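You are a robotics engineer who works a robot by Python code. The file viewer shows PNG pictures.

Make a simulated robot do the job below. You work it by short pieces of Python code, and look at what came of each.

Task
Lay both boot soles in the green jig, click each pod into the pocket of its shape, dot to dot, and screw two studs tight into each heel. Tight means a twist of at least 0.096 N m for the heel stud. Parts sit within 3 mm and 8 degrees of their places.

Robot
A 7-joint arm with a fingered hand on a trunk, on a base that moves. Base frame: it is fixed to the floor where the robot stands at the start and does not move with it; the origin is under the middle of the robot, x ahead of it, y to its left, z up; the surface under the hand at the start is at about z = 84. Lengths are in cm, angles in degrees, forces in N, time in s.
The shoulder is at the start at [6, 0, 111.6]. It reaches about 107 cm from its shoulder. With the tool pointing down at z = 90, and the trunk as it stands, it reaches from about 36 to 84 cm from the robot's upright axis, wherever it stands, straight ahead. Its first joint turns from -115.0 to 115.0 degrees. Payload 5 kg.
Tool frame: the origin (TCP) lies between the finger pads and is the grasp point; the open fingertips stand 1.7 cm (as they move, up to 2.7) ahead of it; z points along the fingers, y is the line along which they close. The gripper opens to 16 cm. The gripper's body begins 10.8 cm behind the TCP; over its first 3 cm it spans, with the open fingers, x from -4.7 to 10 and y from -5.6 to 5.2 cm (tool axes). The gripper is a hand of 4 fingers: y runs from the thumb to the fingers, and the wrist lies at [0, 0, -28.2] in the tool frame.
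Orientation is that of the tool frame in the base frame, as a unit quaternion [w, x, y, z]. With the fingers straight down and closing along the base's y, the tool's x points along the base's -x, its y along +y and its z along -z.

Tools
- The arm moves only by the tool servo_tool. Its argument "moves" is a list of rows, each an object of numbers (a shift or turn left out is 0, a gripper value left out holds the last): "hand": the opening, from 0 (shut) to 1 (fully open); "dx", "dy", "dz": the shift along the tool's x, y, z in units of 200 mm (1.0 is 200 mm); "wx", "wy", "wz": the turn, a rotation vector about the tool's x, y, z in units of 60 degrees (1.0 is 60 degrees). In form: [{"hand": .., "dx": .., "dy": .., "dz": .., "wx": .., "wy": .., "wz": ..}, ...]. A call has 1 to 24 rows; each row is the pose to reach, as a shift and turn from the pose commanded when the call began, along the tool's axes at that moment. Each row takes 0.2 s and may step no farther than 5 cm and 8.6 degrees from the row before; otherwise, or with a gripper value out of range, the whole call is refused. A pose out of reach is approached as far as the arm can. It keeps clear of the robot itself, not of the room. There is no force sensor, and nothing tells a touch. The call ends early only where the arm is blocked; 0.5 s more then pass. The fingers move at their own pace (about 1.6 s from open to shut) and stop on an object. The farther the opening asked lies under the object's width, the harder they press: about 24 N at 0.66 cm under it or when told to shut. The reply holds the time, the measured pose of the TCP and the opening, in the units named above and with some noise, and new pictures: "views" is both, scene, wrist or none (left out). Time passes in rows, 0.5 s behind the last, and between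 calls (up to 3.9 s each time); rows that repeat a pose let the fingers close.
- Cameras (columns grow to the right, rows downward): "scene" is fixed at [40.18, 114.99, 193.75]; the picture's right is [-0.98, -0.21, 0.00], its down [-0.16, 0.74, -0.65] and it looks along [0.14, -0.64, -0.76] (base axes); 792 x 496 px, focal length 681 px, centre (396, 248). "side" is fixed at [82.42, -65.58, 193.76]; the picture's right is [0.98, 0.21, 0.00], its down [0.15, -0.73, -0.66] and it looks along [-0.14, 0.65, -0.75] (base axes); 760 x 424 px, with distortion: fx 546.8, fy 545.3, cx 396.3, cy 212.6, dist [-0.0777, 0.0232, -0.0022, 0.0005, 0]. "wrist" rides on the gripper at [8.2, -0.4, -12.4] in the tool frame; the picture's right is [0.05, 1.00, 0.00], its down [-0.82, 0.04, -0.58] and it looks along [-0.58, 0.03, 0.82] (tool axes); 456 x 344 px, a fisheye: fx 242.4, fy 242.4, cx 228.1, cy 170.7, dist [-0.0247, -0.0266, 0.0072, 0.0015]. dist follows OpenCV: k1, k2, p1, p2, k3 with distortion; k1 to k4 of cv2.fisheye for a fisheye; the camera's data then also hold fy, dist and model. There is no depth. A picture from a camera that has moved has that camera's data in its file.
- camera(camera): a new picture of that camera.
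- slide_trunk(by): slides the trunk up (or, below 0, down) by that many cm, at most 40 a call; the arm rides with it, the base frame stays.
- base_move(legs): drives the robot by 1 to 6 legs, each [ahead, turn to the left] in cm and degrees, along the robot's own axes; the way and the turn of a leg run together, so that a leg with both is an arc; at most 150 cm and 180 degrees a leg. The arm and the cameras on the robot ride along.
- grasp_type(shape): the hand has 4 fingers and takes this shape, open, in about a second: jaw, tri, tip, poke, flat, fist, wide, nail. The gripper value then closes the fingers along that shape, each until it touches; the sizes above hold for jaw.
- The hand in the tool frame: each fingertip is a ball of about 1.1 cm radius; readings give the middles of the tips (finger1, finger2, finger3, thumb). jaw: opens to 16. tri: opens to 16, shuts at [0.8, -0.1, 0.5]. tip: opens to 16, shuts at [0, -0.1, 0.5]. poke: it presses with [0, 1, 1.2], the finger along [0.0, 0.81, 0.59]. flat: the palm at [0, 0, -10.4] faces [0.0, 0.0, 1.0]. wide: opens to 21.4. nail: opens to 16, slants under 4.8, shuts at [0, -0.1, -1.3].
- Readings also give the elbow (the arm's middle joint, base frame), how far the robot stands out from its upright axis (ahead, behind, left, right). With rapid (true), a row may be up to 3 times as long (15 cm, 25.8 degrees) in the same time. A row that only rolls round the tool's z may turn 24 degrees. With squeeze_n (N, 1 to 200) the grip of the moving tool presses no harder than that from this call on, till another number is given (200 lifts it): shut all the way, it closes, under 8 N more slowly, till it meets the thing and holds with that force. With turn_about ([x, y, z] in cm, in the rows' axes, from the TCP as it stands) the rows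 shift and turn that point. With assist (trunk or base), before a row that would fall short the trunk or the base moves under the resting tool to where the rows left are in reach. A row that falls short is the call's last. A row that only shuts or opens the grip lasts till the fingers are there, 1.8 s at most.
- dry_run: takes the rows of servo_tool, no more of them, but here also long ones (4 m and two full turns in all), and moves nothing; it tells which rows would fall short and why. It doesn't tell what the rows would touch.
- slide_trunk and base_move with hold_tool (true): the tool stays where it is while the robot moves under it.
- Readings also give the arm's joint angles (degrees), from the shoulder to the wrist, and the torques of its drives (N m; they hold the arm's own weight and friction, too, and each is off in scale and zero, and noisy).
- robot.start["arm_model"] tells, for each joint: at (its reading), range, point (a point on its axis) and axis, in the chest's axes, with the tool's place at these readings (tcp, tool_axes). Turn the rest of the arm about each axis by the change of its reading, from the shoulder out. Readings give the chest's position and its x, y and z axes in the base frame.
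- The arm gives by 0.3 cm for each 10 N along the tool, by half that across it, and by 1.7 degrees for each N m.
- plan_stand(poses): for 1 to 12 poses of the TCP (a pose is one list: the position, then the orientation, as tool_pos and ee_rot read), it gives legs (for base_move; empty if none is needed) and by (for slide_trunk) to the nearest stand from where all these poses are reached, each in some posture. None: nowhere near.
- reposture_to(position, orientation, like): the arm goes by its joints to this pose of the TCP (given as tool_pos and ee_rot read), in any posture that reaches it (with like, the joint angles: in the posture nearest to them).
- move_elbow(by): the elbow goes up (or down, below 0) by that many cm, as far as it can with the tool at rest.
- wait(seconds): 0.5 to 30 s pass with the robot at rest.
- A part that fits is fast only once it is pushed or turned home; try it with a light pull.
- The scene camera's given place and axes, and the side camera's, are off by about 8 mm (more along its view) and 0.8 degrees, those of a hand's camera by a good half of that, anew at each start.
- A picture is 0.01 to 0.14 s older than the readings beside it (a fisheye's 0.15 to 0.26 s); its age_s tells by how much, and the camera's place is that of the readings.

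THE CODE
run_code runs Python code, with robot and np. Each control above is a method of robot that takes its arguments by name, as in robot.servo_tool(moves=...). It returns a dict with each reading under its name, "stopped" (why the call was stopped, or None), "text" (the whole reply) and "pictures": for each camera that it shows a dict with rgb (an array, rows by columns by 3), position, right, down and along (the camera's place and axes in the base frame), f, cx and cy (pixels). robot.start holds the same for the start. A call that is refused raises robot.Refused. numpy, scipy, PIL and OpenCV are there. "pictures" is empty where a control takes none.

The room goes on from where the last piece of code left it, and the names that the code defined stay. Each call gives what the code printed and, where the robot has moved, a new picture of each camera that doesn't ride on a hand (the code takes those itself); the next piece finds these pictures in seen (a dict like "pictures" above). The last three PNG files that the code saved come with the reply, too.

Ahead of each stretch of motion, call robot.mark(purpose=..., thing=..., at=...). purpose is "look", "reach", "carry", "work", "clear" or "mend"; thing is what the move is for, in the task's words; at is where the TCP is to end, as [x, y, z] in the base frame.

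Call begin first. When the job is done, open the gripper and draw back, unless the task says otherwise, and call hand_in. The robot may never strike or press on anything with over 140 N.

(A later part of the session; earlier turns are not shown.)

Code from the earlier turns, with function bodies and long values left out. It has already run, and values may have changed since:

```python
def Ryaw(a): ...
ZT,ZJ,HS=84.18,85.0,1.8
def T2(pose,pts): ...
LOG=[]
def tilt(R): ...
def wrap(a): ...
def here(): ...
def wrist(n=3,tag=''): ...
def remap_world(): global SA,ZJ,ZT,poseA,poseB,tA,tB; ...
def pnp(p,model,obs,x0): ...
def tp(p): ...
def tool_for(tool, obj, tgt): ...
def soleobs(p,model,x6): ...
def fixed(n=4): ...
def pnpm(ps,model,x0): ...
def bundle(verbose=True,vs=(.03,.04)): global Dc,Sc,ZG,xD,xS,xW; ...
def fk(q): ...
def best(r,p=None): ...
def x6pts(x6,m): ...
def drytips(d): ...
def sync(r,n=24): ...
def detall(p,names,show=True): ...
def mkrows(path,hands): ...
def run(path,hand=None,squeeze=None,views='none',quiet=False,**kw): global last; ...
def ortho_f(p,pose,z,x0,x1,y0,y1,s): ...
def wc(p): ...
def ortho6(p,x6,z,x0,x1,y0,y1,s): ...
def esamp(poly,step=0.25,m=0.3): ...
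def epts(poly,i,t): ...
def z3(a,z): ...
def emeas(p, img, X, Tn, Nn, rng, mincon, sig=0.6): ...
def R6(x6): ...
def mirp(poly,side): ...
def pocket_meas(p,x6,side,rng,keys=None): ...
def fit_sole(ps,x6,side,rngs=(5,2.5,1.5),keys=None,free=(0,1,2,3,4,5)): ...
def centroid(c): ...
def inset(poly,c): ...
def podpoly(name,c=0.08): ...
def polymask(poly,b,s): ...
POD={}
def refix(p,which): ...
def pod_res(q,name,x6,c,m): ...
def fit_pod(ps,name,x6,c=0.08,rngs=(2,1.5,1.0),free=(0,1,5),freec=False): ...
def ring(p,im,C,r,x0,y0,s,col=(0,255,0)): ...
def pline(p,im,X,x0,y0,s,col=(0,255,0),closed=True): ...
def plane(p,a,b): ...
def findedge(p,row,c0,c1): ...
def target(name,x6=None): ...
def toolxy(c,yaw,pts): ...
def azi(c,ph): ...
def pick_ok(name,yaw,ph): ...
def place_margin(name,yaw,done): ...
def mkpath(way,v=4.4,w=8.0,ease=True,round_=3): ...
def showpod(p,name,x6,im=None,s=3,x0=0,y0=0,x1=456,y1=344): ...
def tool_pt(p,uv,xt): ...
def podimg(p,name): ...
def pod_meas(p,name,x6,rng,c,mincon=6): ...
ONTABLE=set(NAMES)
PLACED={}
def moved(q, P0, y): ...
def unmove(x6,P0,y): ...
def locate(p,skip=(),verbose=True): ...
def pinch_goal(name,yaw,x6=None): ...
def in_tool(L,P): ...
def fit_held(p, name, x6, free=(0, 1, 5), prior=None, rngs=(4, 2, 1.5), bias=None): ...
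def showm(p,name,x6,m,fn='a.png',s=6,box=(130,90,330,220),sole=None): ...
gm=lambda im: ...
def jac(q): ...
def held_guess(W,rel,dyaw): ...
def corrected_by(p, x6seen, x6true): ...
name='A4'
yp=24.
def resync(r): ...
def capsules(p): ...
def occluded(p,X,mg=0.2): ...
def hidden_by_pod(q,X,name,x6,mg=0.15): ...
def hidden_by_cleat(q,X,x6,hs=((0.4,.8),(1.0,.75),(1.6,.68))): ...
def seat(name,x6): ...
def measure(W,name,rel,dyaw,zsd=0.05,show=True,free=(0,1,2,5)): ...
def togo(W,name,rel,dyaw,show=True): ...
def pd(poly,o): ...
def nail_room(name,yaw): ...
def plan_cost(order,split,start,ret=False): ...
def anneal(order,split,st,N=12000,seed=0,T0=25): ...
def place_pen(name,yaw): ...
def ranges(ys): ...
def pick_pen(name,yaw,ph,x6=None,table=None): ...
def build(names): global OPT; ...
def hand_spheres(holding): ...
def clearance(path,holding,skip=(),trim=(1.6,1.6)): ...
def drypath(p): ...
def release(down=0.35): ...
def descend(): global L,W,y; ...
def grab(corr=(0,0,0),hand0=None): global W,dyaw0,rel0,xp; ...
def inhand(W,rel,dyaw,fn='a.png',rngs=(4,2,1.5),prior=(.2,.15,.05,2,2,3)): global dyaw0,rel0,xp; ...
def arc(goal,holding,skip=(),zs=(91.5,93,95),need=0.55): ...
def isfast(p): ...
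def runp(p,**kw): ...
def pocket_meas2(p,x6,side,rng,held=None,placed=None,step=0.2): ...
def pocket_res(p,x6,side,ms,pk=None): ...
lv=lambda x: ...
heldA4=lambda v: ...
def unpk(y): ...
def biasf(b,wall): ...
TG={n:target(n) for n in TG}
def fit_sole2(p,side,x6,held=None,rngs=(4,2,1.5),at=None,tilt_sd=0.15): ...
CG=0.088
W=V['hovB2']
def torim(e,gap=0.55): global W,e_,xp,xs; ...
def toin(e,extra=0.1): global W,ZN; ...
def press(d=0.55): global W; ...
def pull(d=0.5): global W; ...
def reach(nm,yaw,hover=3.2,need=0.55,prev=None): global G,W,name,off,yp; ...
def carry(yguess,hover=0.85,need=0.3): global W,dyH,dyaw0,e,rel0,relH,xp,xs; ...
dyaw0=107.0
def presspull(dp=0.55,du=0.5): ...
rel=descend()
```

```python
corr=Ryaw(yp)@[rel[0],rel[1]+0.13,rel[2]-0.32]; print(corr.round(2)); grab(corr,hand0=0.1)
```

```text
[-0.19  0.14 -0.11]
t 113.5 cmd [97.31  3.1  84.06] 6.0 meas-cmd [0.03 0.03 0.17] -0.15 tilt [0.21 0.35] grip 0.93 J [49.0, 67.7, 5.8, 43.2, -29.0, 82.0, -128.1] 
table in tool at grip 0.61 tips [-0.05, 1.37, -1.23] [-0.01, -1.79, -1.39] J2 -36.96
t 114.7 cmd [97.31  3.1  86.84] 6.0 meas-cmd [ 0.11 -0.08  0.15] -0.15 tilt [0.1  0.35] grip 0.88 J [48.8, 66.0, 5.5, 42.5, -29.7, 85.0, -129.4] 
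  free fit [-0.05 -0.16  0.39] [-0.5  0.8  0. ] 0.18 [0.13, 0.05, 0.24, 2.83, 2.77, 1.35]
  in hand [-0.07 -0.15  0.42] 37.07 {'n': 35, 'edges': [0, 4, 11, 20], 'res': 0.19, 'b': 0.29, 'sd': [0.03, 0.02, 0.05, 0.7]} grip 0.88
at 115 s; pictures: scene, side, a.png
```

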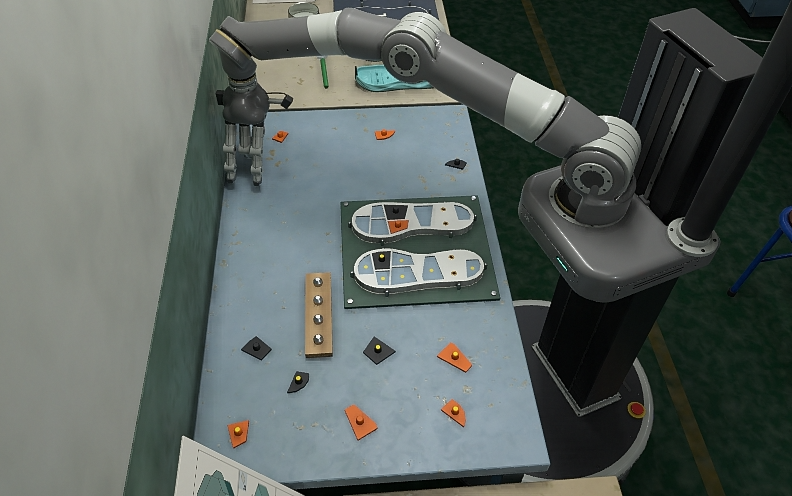

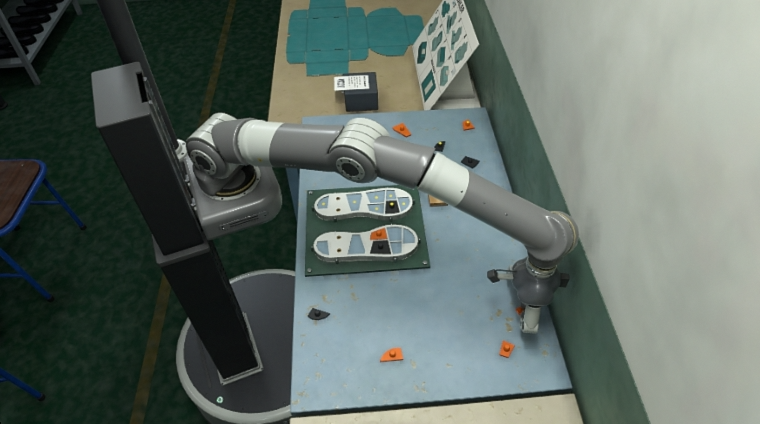

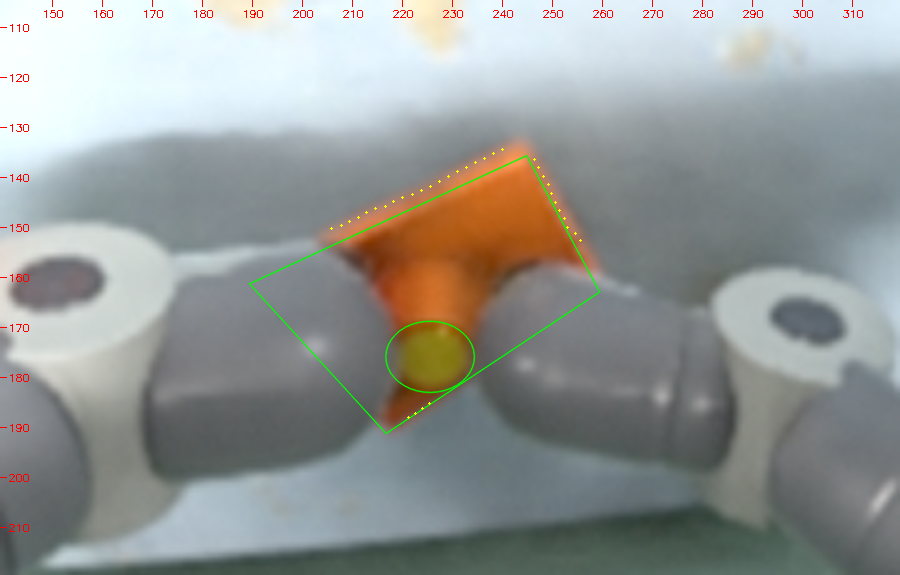

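```python
carry(-20); print(last['fingertips'])
```

```text
place yaw -20.1 (0, {'A2': np.float64(-0.8377166860325649)})
path rows 16 clearance (1.19, 'A4', [59.6, 33.4, 87.4, -20.1])
t 118.2 cmd [59.6  33.38 87.36] -20.1 meas-cmd [-0.26 -0.07 -0.03] -0.0 tilt [-0.23  0.04] grip 0.87 J [19.1, 18.6, 7.9, 130.3, -14.1, 36.6, -50.7] 
  free fit [-0.01 -0.06  0.43] [ 1.4 -0.3  0.5] 0.09 [0.13, 0.03, 0.23, 2.78, 2.76, 1.22]
  in hand [-0.02 -0.08  0.43] 37.03 {'n': 37, 'edges': [0, 4, 12, 21], 'res': 0.11, 'b': 0.41, 'sd': [0.03, 0.02, 0.04, 0.48]} grip 0.87
  change [0.05 0.07 0.01] -0.03
sole {'n': 219, 'res': 0.09, 'b': -0.0} TO GO [ 0.34  0.04 -1.1  -0.32] (tool x,y [-0.31  0.16] ) track [-0.21 -0.05 -0.  ] J2,J4 -20.31 -7.52
[[3.04, 10.1, 0.12], [-0.05, 1.37, -1.23], [-2.94, 10.11, 0.18], [0.0, -1.74, -1.43]]
at 118 s; pictures: scene, side, b.png, a.png
```

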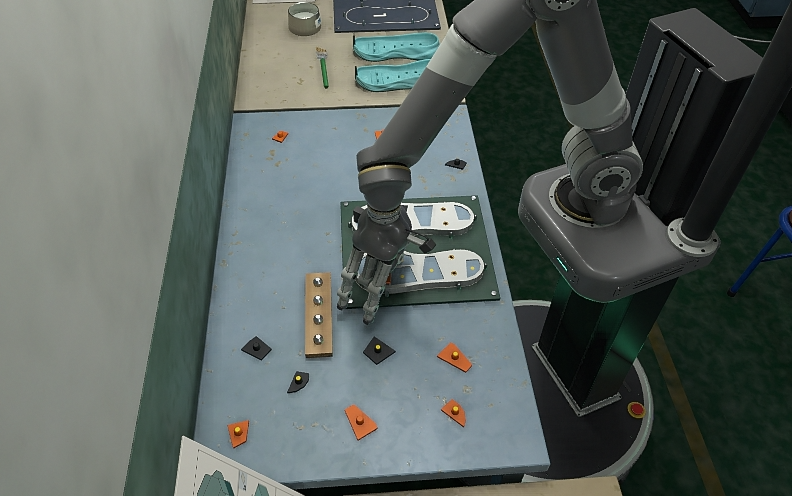

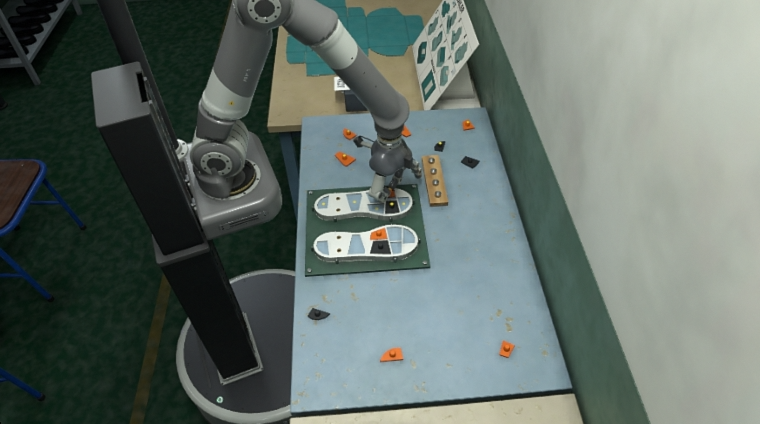

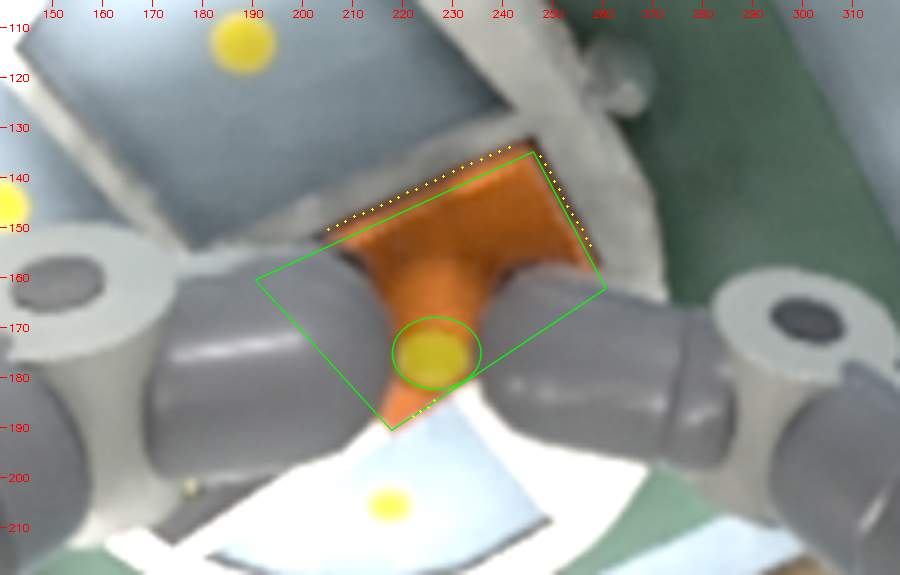

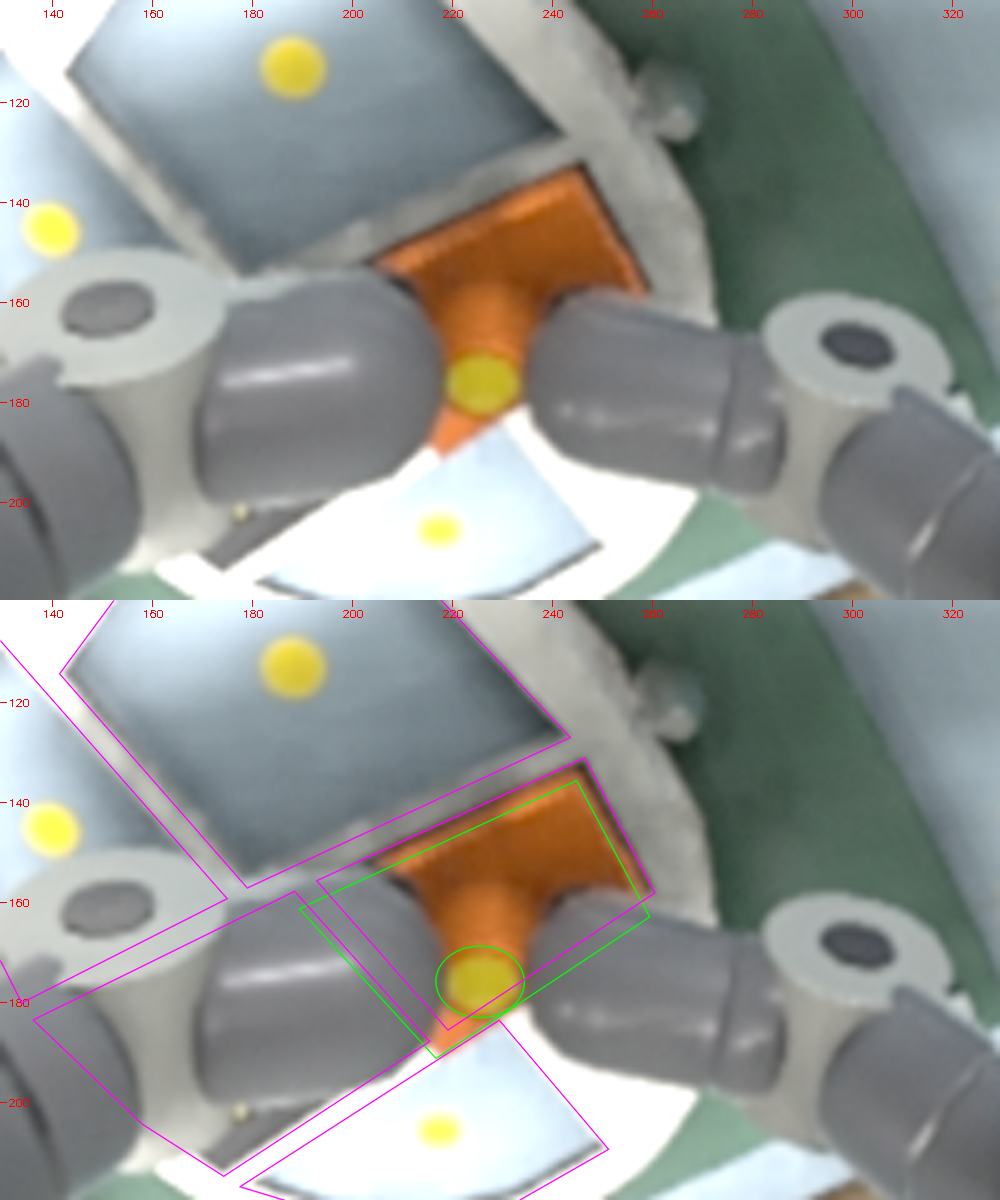

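```python
rel0=np.array([-0.05,-0.13,0.44]); e,xp,xs=togo(W,name,rel0,dyaw0,show=False); e,xp,xs=torim(e,gap=0.55)
```

```text
sole {'n': 212, 'res': 0.09, 'b': -0.0} TO GO [ 0.35  0.02 -1.08 -0.33] (tool x,y [-0.32  0.14] ) track [-0.21 -0.05 -0.  ] J2,J4 -20.31 -7.52
t 118.8 cmd [59.95 33.39 86.82] -20.5 meas-cmd [-0.25 -0.03  0.17] -0.15 tilt [-0.25 -0.07] grip 0.87 J [19.1, 19.6, 7.7, 129.7, -14.0, 36.1, -50.3] 
sole {'n': 230, 'res': 0.1, 'b': 0.0} TO GO [-0.18 -0.1  -0.42  0.14] (tool x,y [ 0.13 -0.16] ) track [-0.22 -0.02  0.18] J2,J4 -19.46 -7.4
at 119 s; pictures: scene, side, a.png
```

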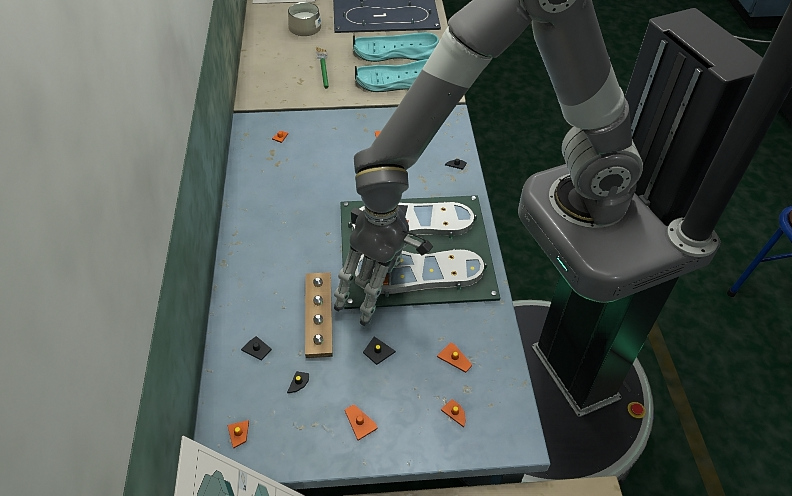

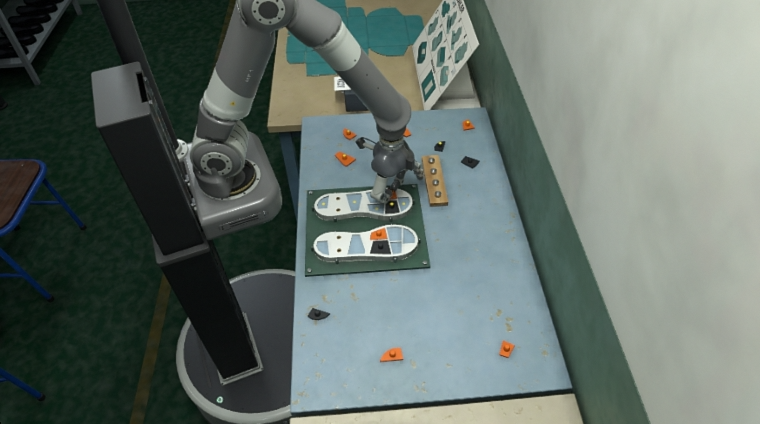

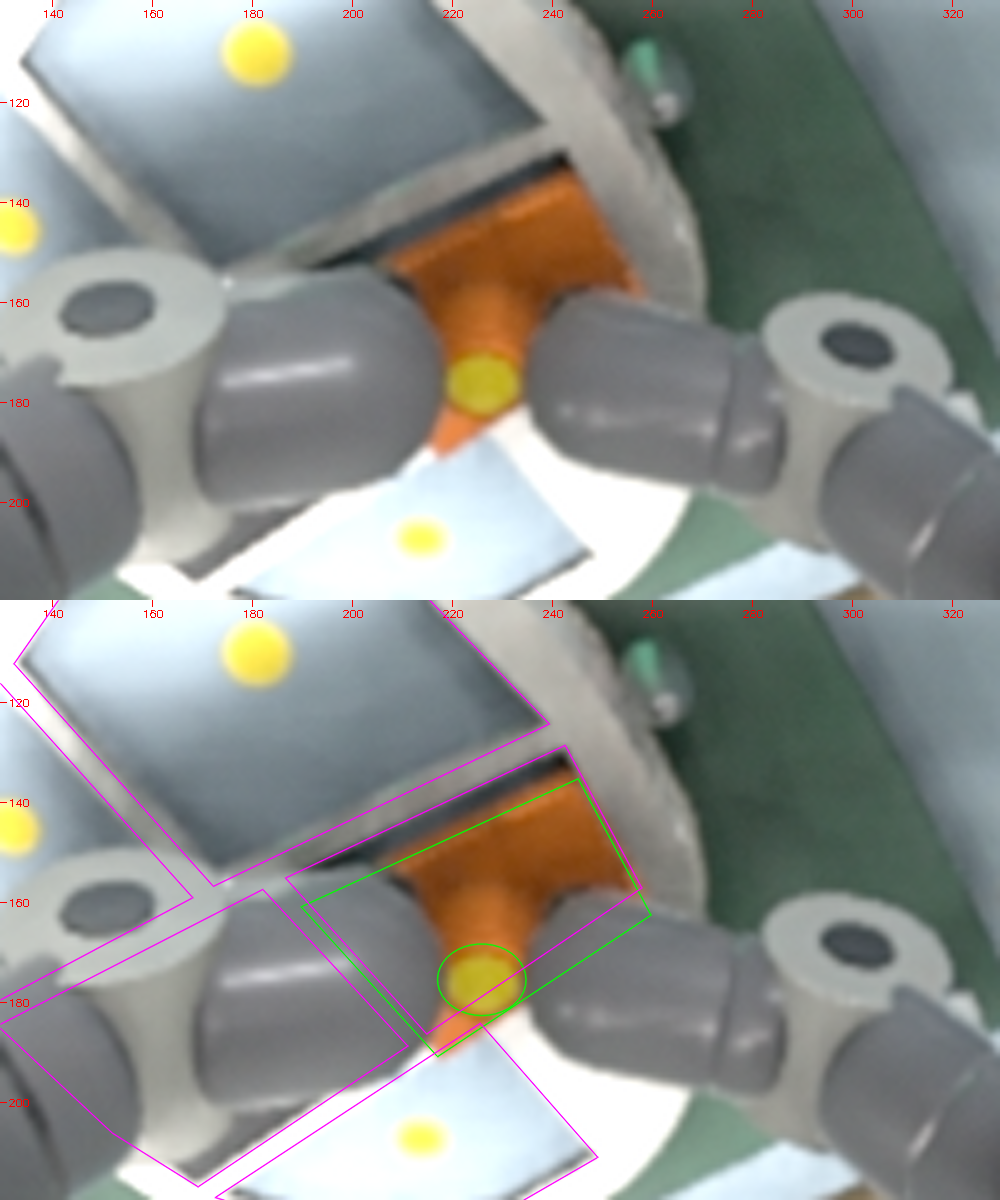

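```python
def nudge(e,k=1.0,dz=0):
    global W
    t=here()+np.r_[k*e[:2],dz,e[3]*0.7]; r=run([t]); W=wrist(3,'nudge'+name); return togo(W,name,rel0,dyaw0)
e,xp,xs=nudge(e,0.9,0.03)
```

```text
t 119.3 cmd [59.79 33.3  86.85] -20.4 meas-cmd [-0.09 -0.11  0.19] -0.24 tilt [-0.13 -0.09] grip 0.87 J [19.2, 19.3, 7.7, 130.0, -14.0, 36.0, -50.4] 
sole {'n': 234, 'res': 0.1, 'b': -0.0} TO GO [-0.14 -0.07 -0.4   0.19] (tool x,y [ 0.11 -0.12] ) track [-0.14 -0.1   0.17] J2,J4 -19.68 -7.02
at 119 s; pictures: scene, side, a.png
```

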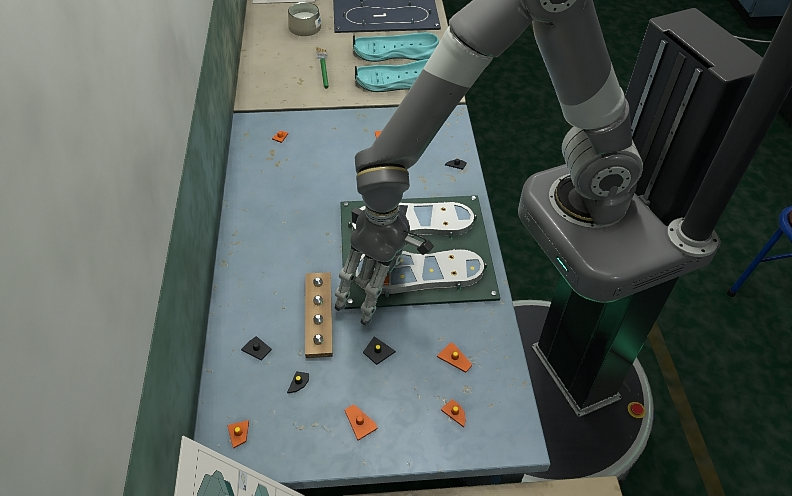

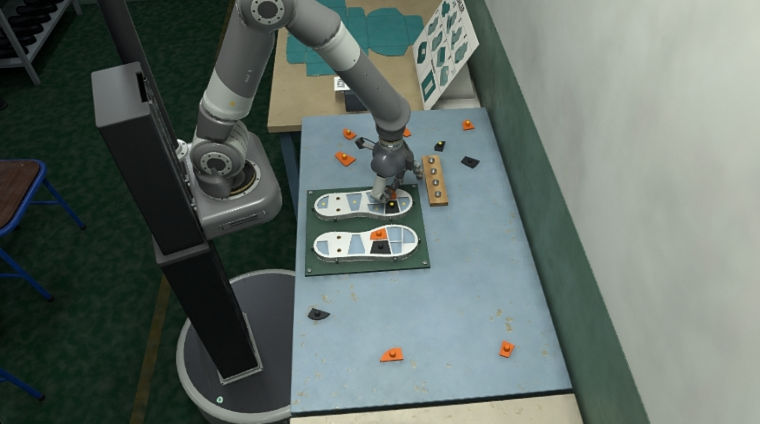

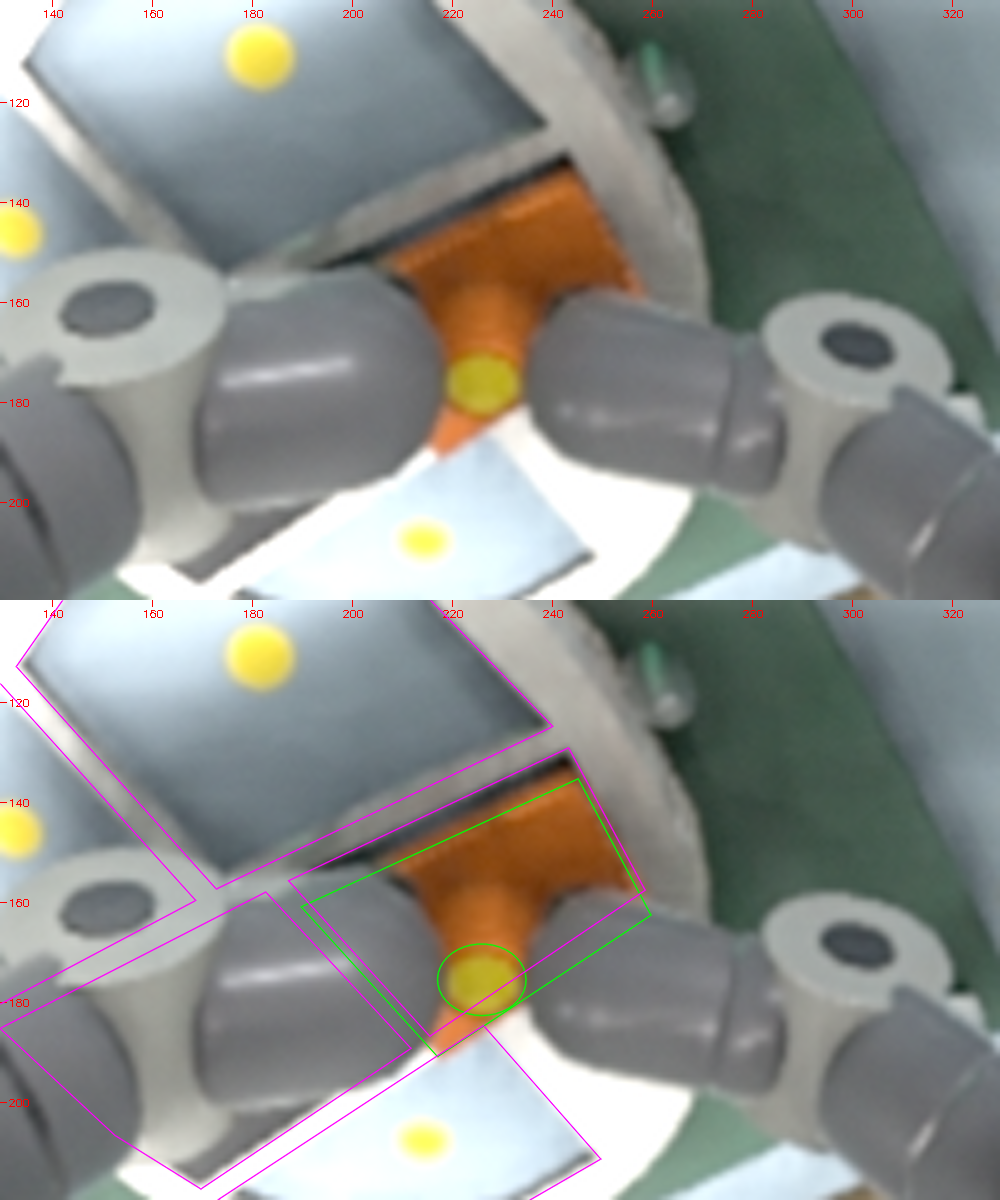

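```python
e,xp,xs=nudge(e,1.0,0.06)
```

```text
t 119.8 cmd [59.65 33.23 86.91] -20.2 meas-cmd [-0.2  -0.03  0.19] 0.1 tilt [-0.09  0.13] grip 0.87 J [19.3, 18.9, 7.9, 130.3, -14.0, 36.0, -50.8] 
sole {'n': 218, 'res': 0.08, 'b': 0.01} TO GO [ 0.02  0.03 -0.49  0.19] (tool x,y [-0.01  0.03] ) track [-0.15 -0.01  0.24] J2,J4 -19.75 -6.84
at 120 s; pictures: scene, side, a.png
```

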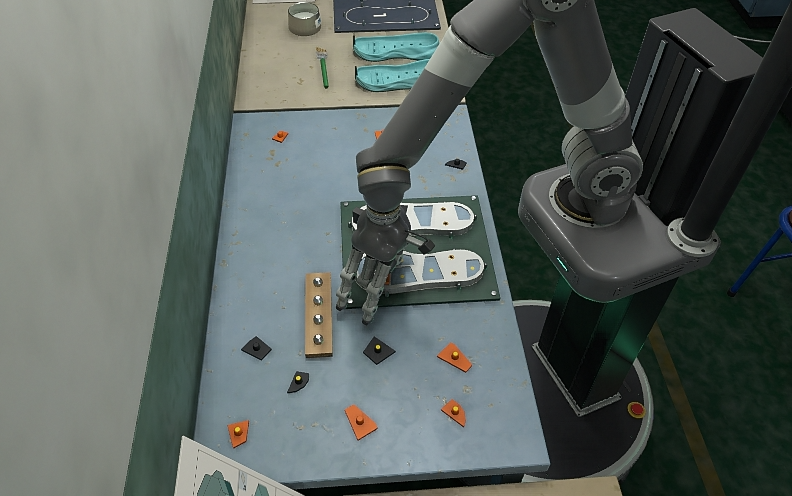

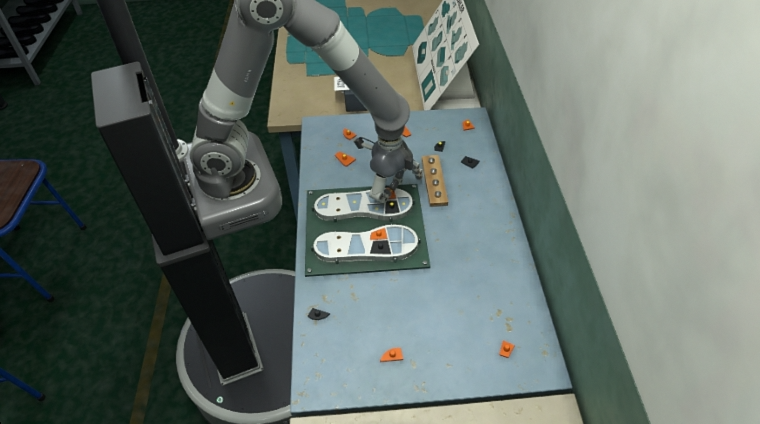

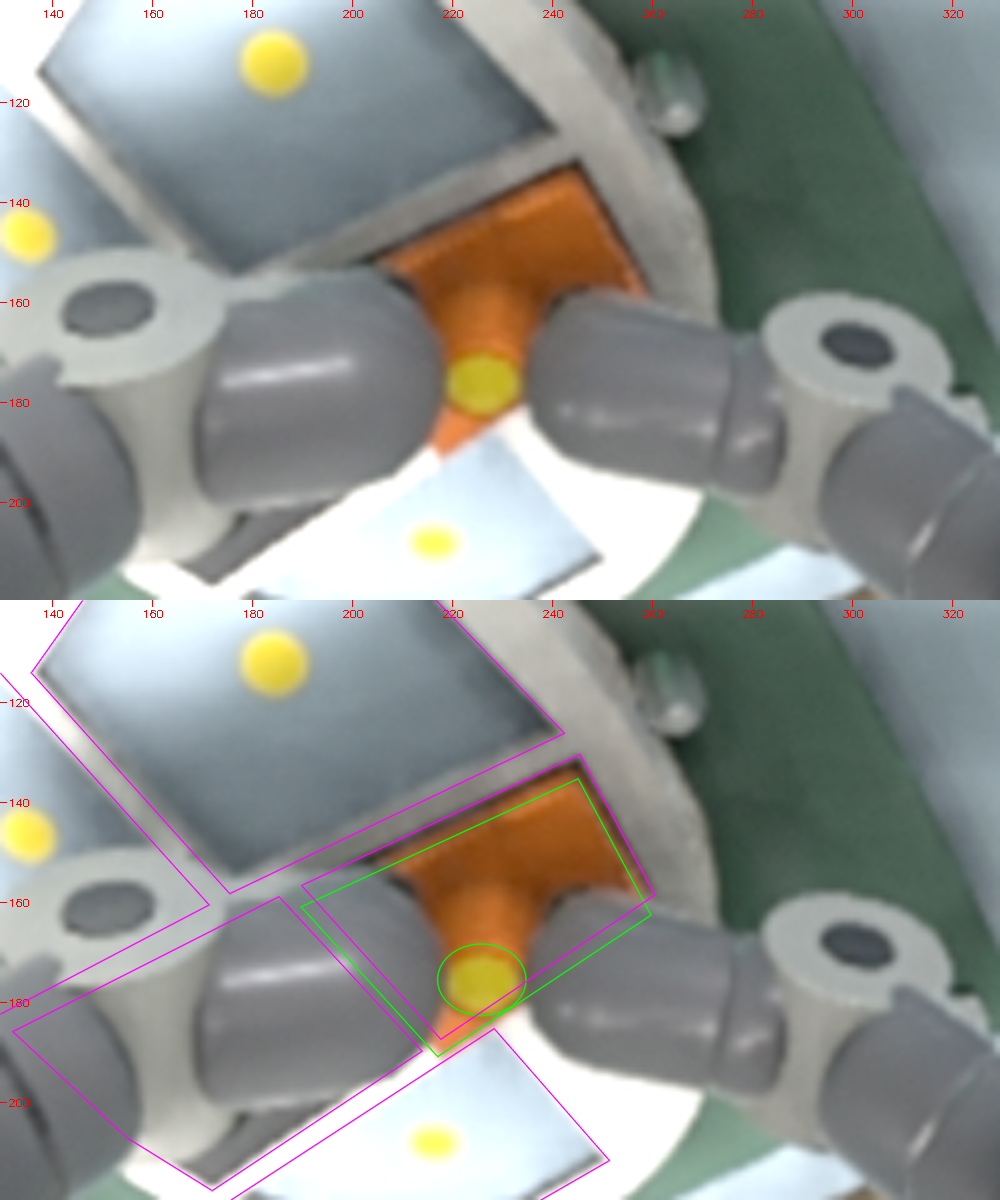

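```python
e[:2]=0; e,xp,xs=toin(e)
```

```text
t 120.7 cmd [59.65 33.23 86.32] -20.1 meas-cmd [-0.15  0.09  0.22] -0.04 tilt [-0.21  0.15] grip 0.89 J [19.1, 19.9, 7.7, 130.2, -14.0, 35.2, -50.2] 
sole {'n': 227, 'res': 0.11, 'b': -0.0} TO GO [-0.    0.02 -0.06 -0.14] (tool x,y [0.01 0.02] ) track [-0.16  0.04  0.22] J2,J4 -18.56 -6.26
at 121 s; pictures: scene, side, a.png
```

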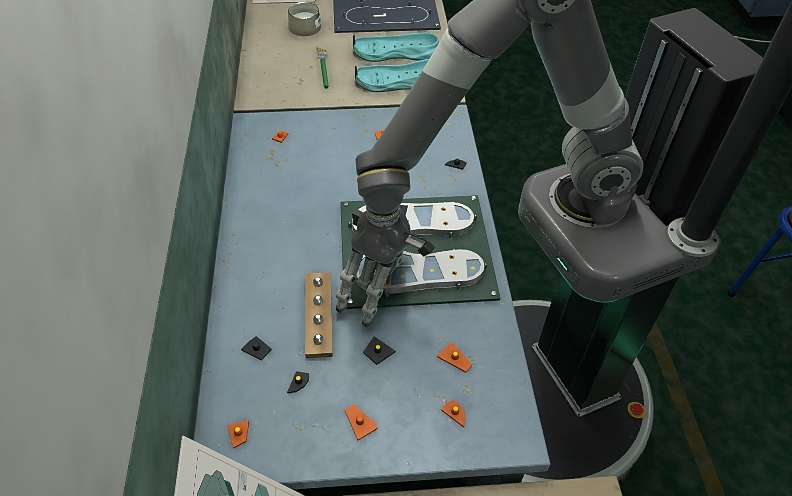

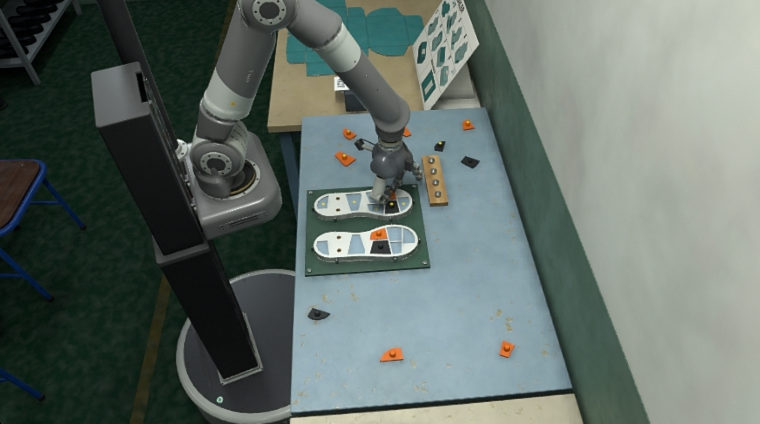

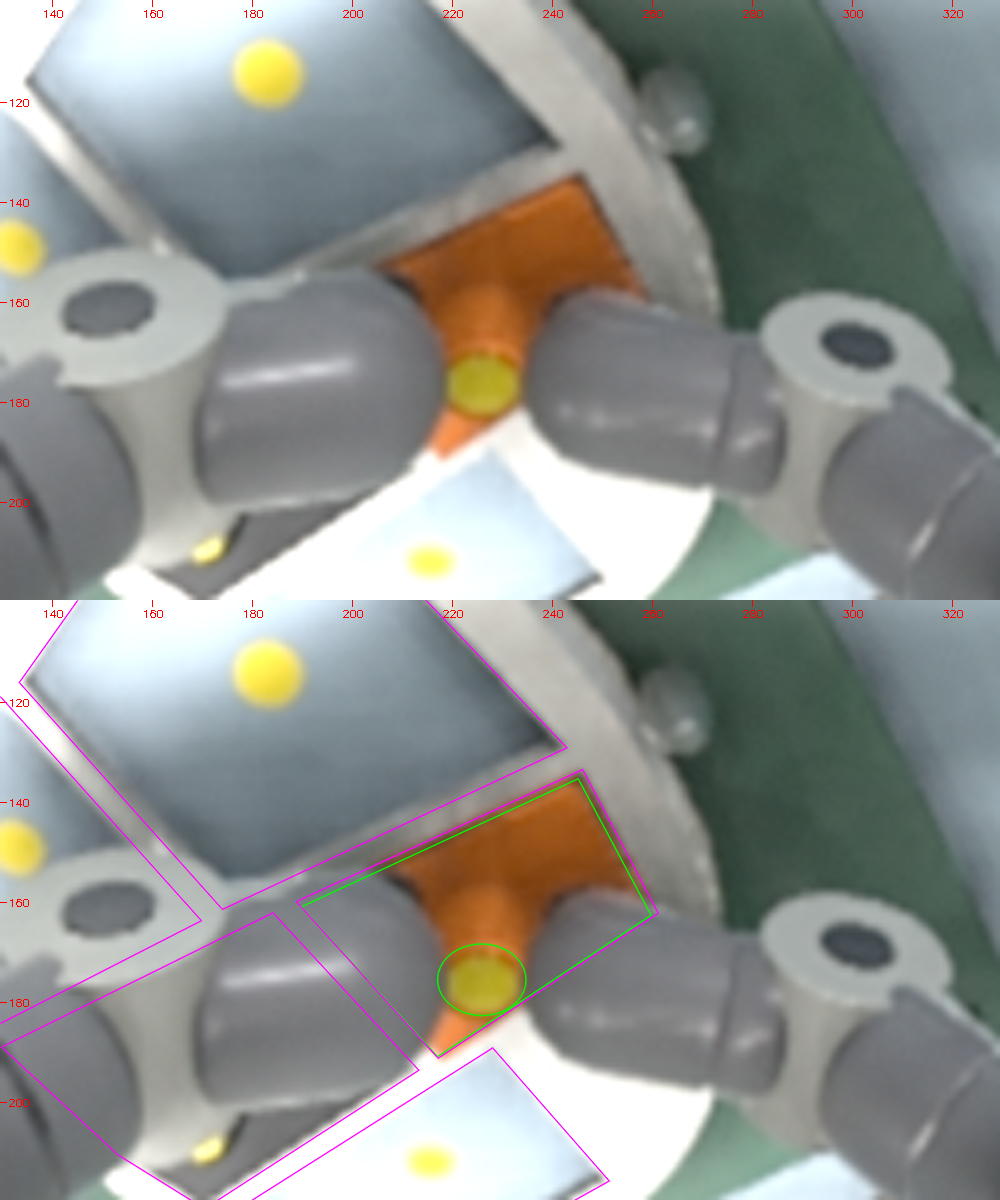

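```python
presspull(0.6,0.5)
```

```text
t 121.2 cmd [59.65 33.23 85.82] -20.1 meas-cmd [-0.02  0.02  0.69] -0.17 tilt [-0.09  0.13] grip 1.09 J [19.0, 20.1, 7.6, 130.2, -14.0, 34.8, -50.0] 
sole {'n': 248, 'res': 0.1, 'b': 0.02} TO GO [ 0.01  0.02  0.07 -0.12] (tool x,y [-0.    0.02] ) track [-0.07 -0.01  0.65] J2,J4 -14.24 -5.26
t 122.2 cmd [59.65 33.23 86.92] -20.1 meas-cmd [-0.13 -0.11  0.16] -0.04 tilt [-0.09  0.13] grip 0.9 J [19.2, 19.2, 7.8, 130.2, -14.0, 35.9, -50.7] 
sole {'n': 232, 'res': 0.1, 'b': -0.01} TO GO [ 0.01  0.04 -0.04 -0.02] (tool x,y [-0.    0.04] ) track [-0.12 -0.04  0.11] J2,J4 -20.33 -7.05
sole at pocket moved by [0.01 0.07 0.42]
pod edges vs seat (px): [-1.   0.6  2.3]  vs in-hand: [-0.85  0.05  2.32]
at 122 s; pictures: scene, side, a.png
```

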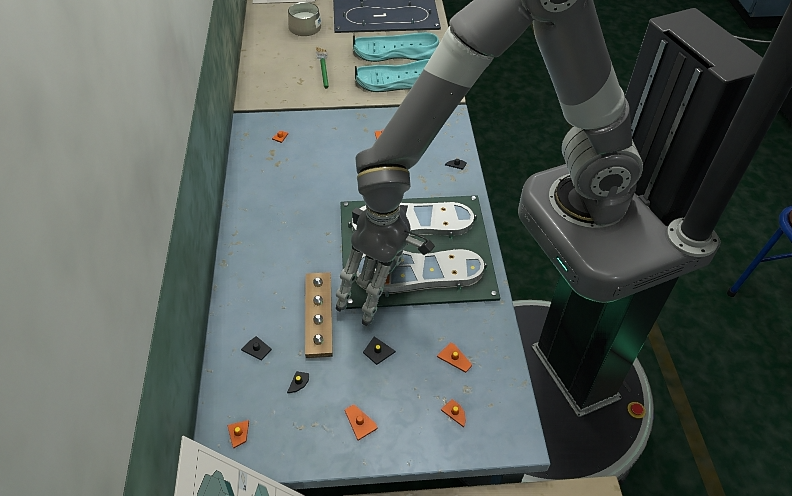

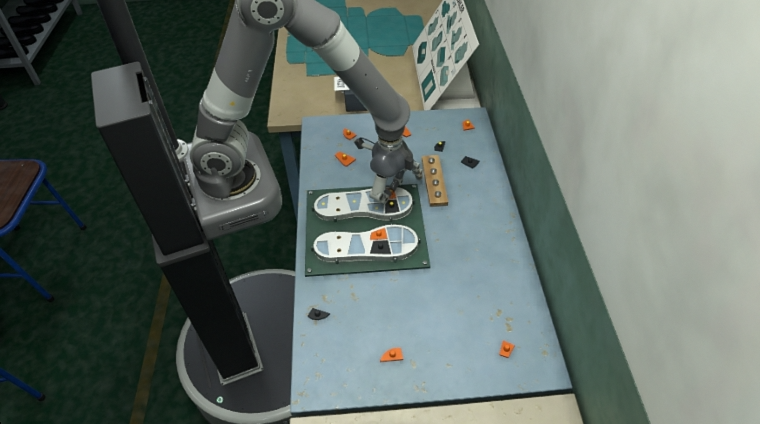

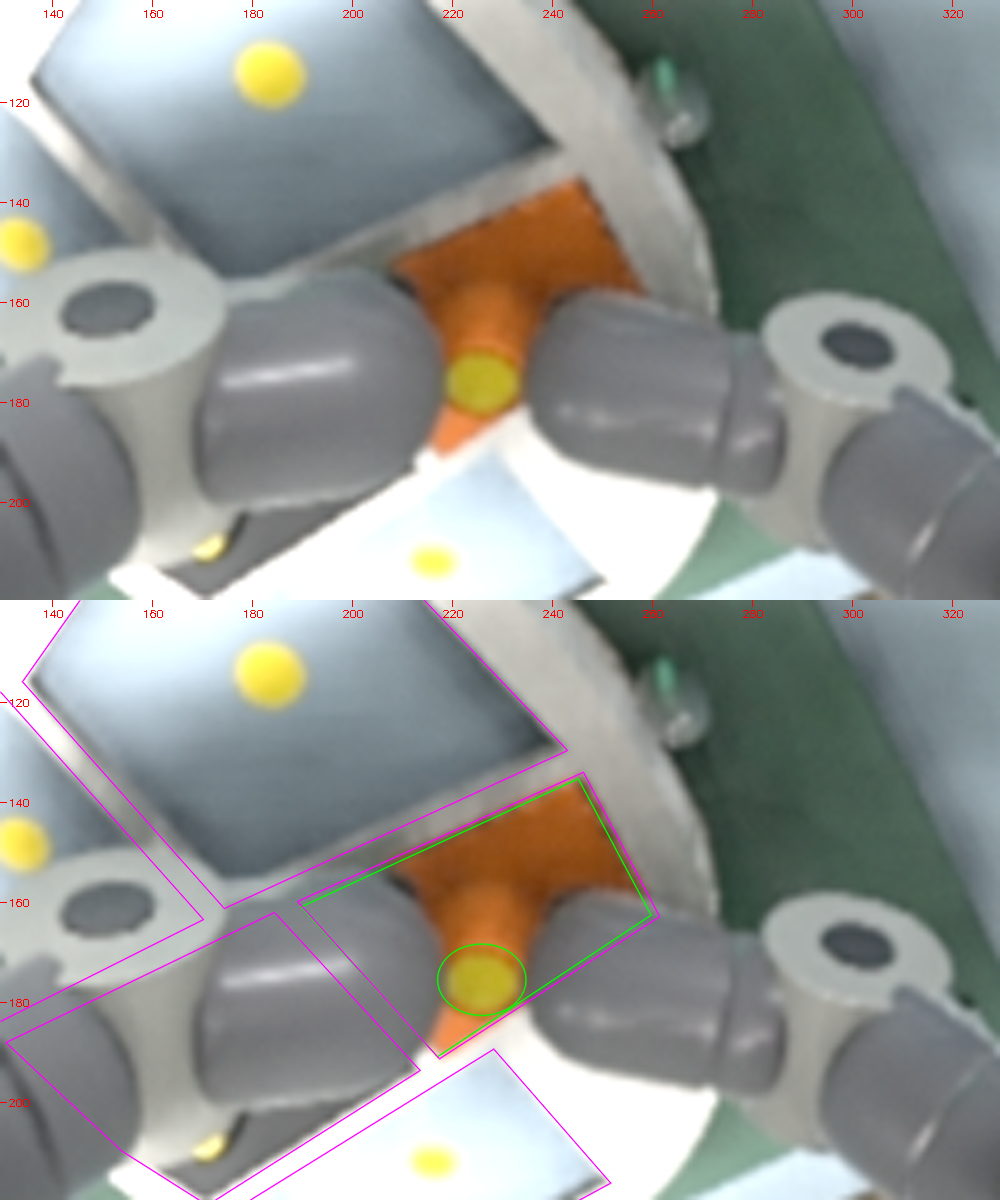

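```python
PLACED[name]=True
print(pick_pen('B4',60,0),place_pen('B4',-171),nail_room('B4',60))
release(0.45); reach('B4',60)
```

```text
(0, set()) (0, {'B3': np.float64(-1.2010472907109717)}) 2.2
path rows 15 clearance (0.75, 'A4', [59.6, 33.2, 86.5, -20.1])
t 127.2 cmd [79.05 53.1  87.4 ] 60.0 meas-cmd [-0.07 -0.11 -0.04] 0.0 tilt [-0.21  0.14] grip 1.92 J [16.4, 50.5, 21.5, 75.4, -37.9, 67.8, -124.1] 
locate [('AH', 77), ('BM', 63), ('B4', 90), ('A2', 47)] [-0.1  -0.2   0.16 -0.08  0.    0.06 -0.14 -0.02] sd [0.02 0.02 0.04]
off [ 0.09  0.07 -0.12  0.  ] goal-L [ 0.16  0.15 -3.25 -0.04]
at 127 s; pictures: scene, side, b.png
```

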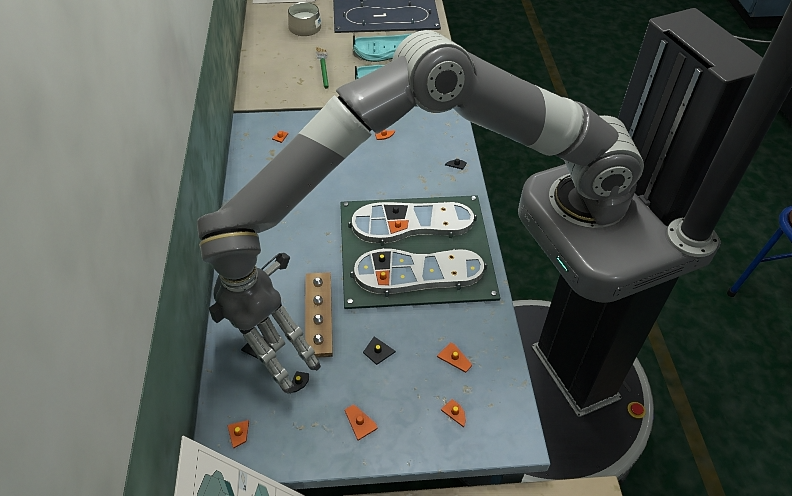

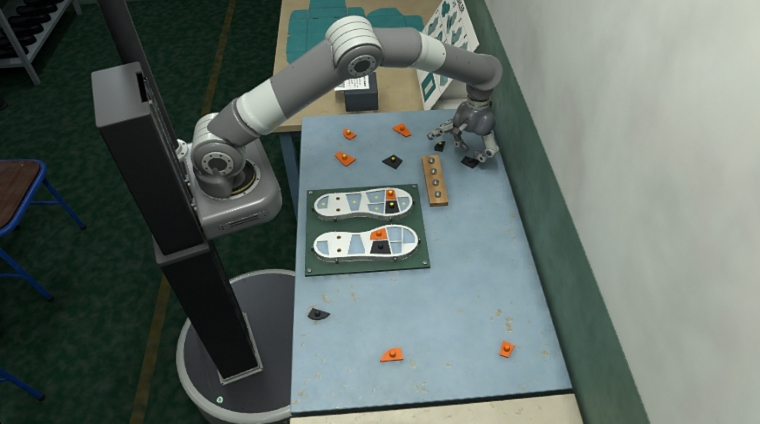

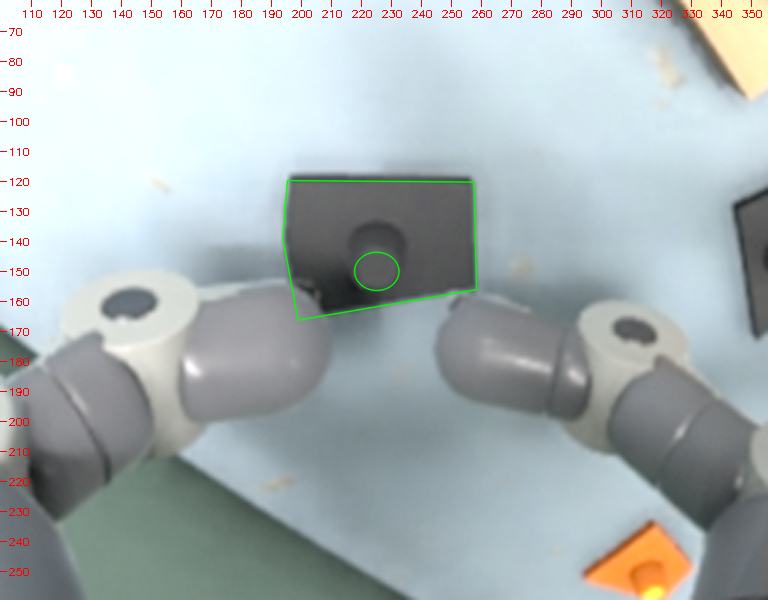

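```python
def spare_room(nm,yaw,x6=None):
    c=(POD[nm] if x6 is None else x6)[:2]; sw=toolxy(c,yaw,[(x,y) for x in(3,-3) for y in(10,10.6,11.3,12,12.6)]); o={}
    for m in ONTABLE:
        if m==nm: continue
        poly=T2(np.r_[POD[m][:2],POD[m][5]],podpoly(m,CG)).astype(np.float32); d=np.array([pd(poly,s) for s in sw])
        if d.min()<2.5: o[m]=d.round(2)
    return o
for y_ in (56,58,60,62,64): print(y_,spare_room('B4',y_))
for nm,y_ in [('B3',-231),('AT',-141),('A2',81),('A1',99),('AH',-42),('AM',-78),('BM',66),('BH',-93),('BT',-81)]: print(nm,spare_room(nm,y_))
```

```text
56 {'AH': array([-0.09, -0.45, -0.22,  0.23,  0.78,  1.96,  1.64,  1.49,  1.66,  2.  ])}
58 {'AH': array([ 0.26, -0.09,  0.  ,  0.48,  0.89,  1.64,  1.26,  1.1 ,  1.35,  1.77])}
60 {'AH': array([0.6 , 0.28, 0.22, 0.71, 1.13, 1.34, 0.89, 0.73, 1.11, 1.6 ])}
62 {'AH': array([0.96, 0.65, 0.46, 0.93, 1.36, 1.09, 0.56, 0.41, 0.94, 1.42])}
64 {'AH': array([1.31, 1.02, 0.83, 1.14, 1.58, 0.85, 0.3 , 0.23, 0.76, 1.22])}
B3 {}
AT {'AM': array([ 5.75,  5.7 ,  5.73,  5.84,  6.  ,  0.17, -0.17,  0.38,  1.02,  1.56])}
A2 {}
A1 {'AM': array([3.4 , 2.91, 2.34, 1.77, 1.28, 2.5 , 2.21, 1.91, 1.6 , 1.34])}
AH {'A2': array([ 1.55,  1.06,  0.48, -0.09, -0.58,  4.67,  4.45,  4.2 ,  3.95,  3.74])}
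AM {'A1': array([4.31, 3.94, 3.5 , 3.05, 2.68, 2.08, 1.71, 1.28, 0.85, 0.48])}
BM {}
BH {}
BT {}
at 127 s; pictures: none, as the robot has not moved
```

```python
def sroom(nm,yaw,table=None,x6=None,ys=(10.8,11.3,11.8,12.3)):
    c=(POD[nm] if x6 is None else x6)[:2]; sw=toolxy(c,yaw,[(x,y) for x in(3,-3) for y in ys]); o=(9,None)
    for m in (ONTABLE if table is None else table):
        if m==nm or np.linalg.norm(POD[m][:2]-c)>20: continue
        poly=T2(np.r_[POD[m][:2],POD[m][5]],podpoly(m,CG)).astype(np.float32); o=min(o,(round(min(pd(poly,s) for s in sw),2),m),key=lambda a:a[0])
    return o
def options(nm,ph,table=None,placed=None,step=3,lo=-260,hi=130):
    placed=set(PLACED) if placed is None else placed; out=[]
    for y_ in range(lo,hi,step):
        pk=pick_pen(nm,y_,ph,table=table)
        if pk is None or pk[1]: continue
        yq=wrap(y_+TG[nm][3]-POD[nm][5]); pl=place_pen(nm,yq)
        if pl is None or pl[0]>=100: continue
        mg={k:round(float(v),2) for k,v in pl[1].items() if k in placed}
        if mg and min(mg.values())<0.2: continue
        out.append((y_,round(float(pk[0]),1),sroom(nm,y_,table),round(yq),pl[0],mg,[k for k,v in pl[1].items() if k not in placed and v<0.2]))
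    return out
for o in options('B4',0): print(o)
print([(l[2]['fingertips'][0],l[2]['fingertips'][2]) for l in LOG[-40:] if l[0][2]<84.3 and l[2]['grip_width']<1.3])
```

```text
(61, 0.0, (0.32, 'AH'), -170, 0, {}, ['B3'])
(64, 0.0, (0.12, 'AH'), -167, 0, {}, ['B3'])
[([3.06, 11.21, -0.4], [-2.97, 10.99, -0.42]), ([3.02, 12.46, -1.45], [-3.01, 12.38, -1.41])]
at 127 s; pictures: none, as the robot has not moved
```

```python
yp=62.; G=np.r_[toolxy(POD[name][:2],yp,[(0,0.12)])[0],ZT+0.33,yp]
rel=descend()
```

```text
t 128.7 cmd [79.13 53.17 84.08] 62.0 meas-cmd [ 0.1  -0.14  0.23] 0.01 tilt [-0.06  0.1 ] grip 2.05 J [16.2, 53.5, 21.3, 74.9, -38.3, 64.8, -124.5] 
locate [('AH', 58), ('B4', 58), ('A2', 35)] [-0.06 -0.23 -0.09 -0.11  0.01  0.06 -0.32 -0.08] sd [0.01 0.03 0.04]
pod in tool [0.02 0.04 0.24] tips [0.01, 2.0, -1.19] [0.02, -2.18, -1.52] J2 -30.76
at 129 s; pictures: scene, side, a.png
```

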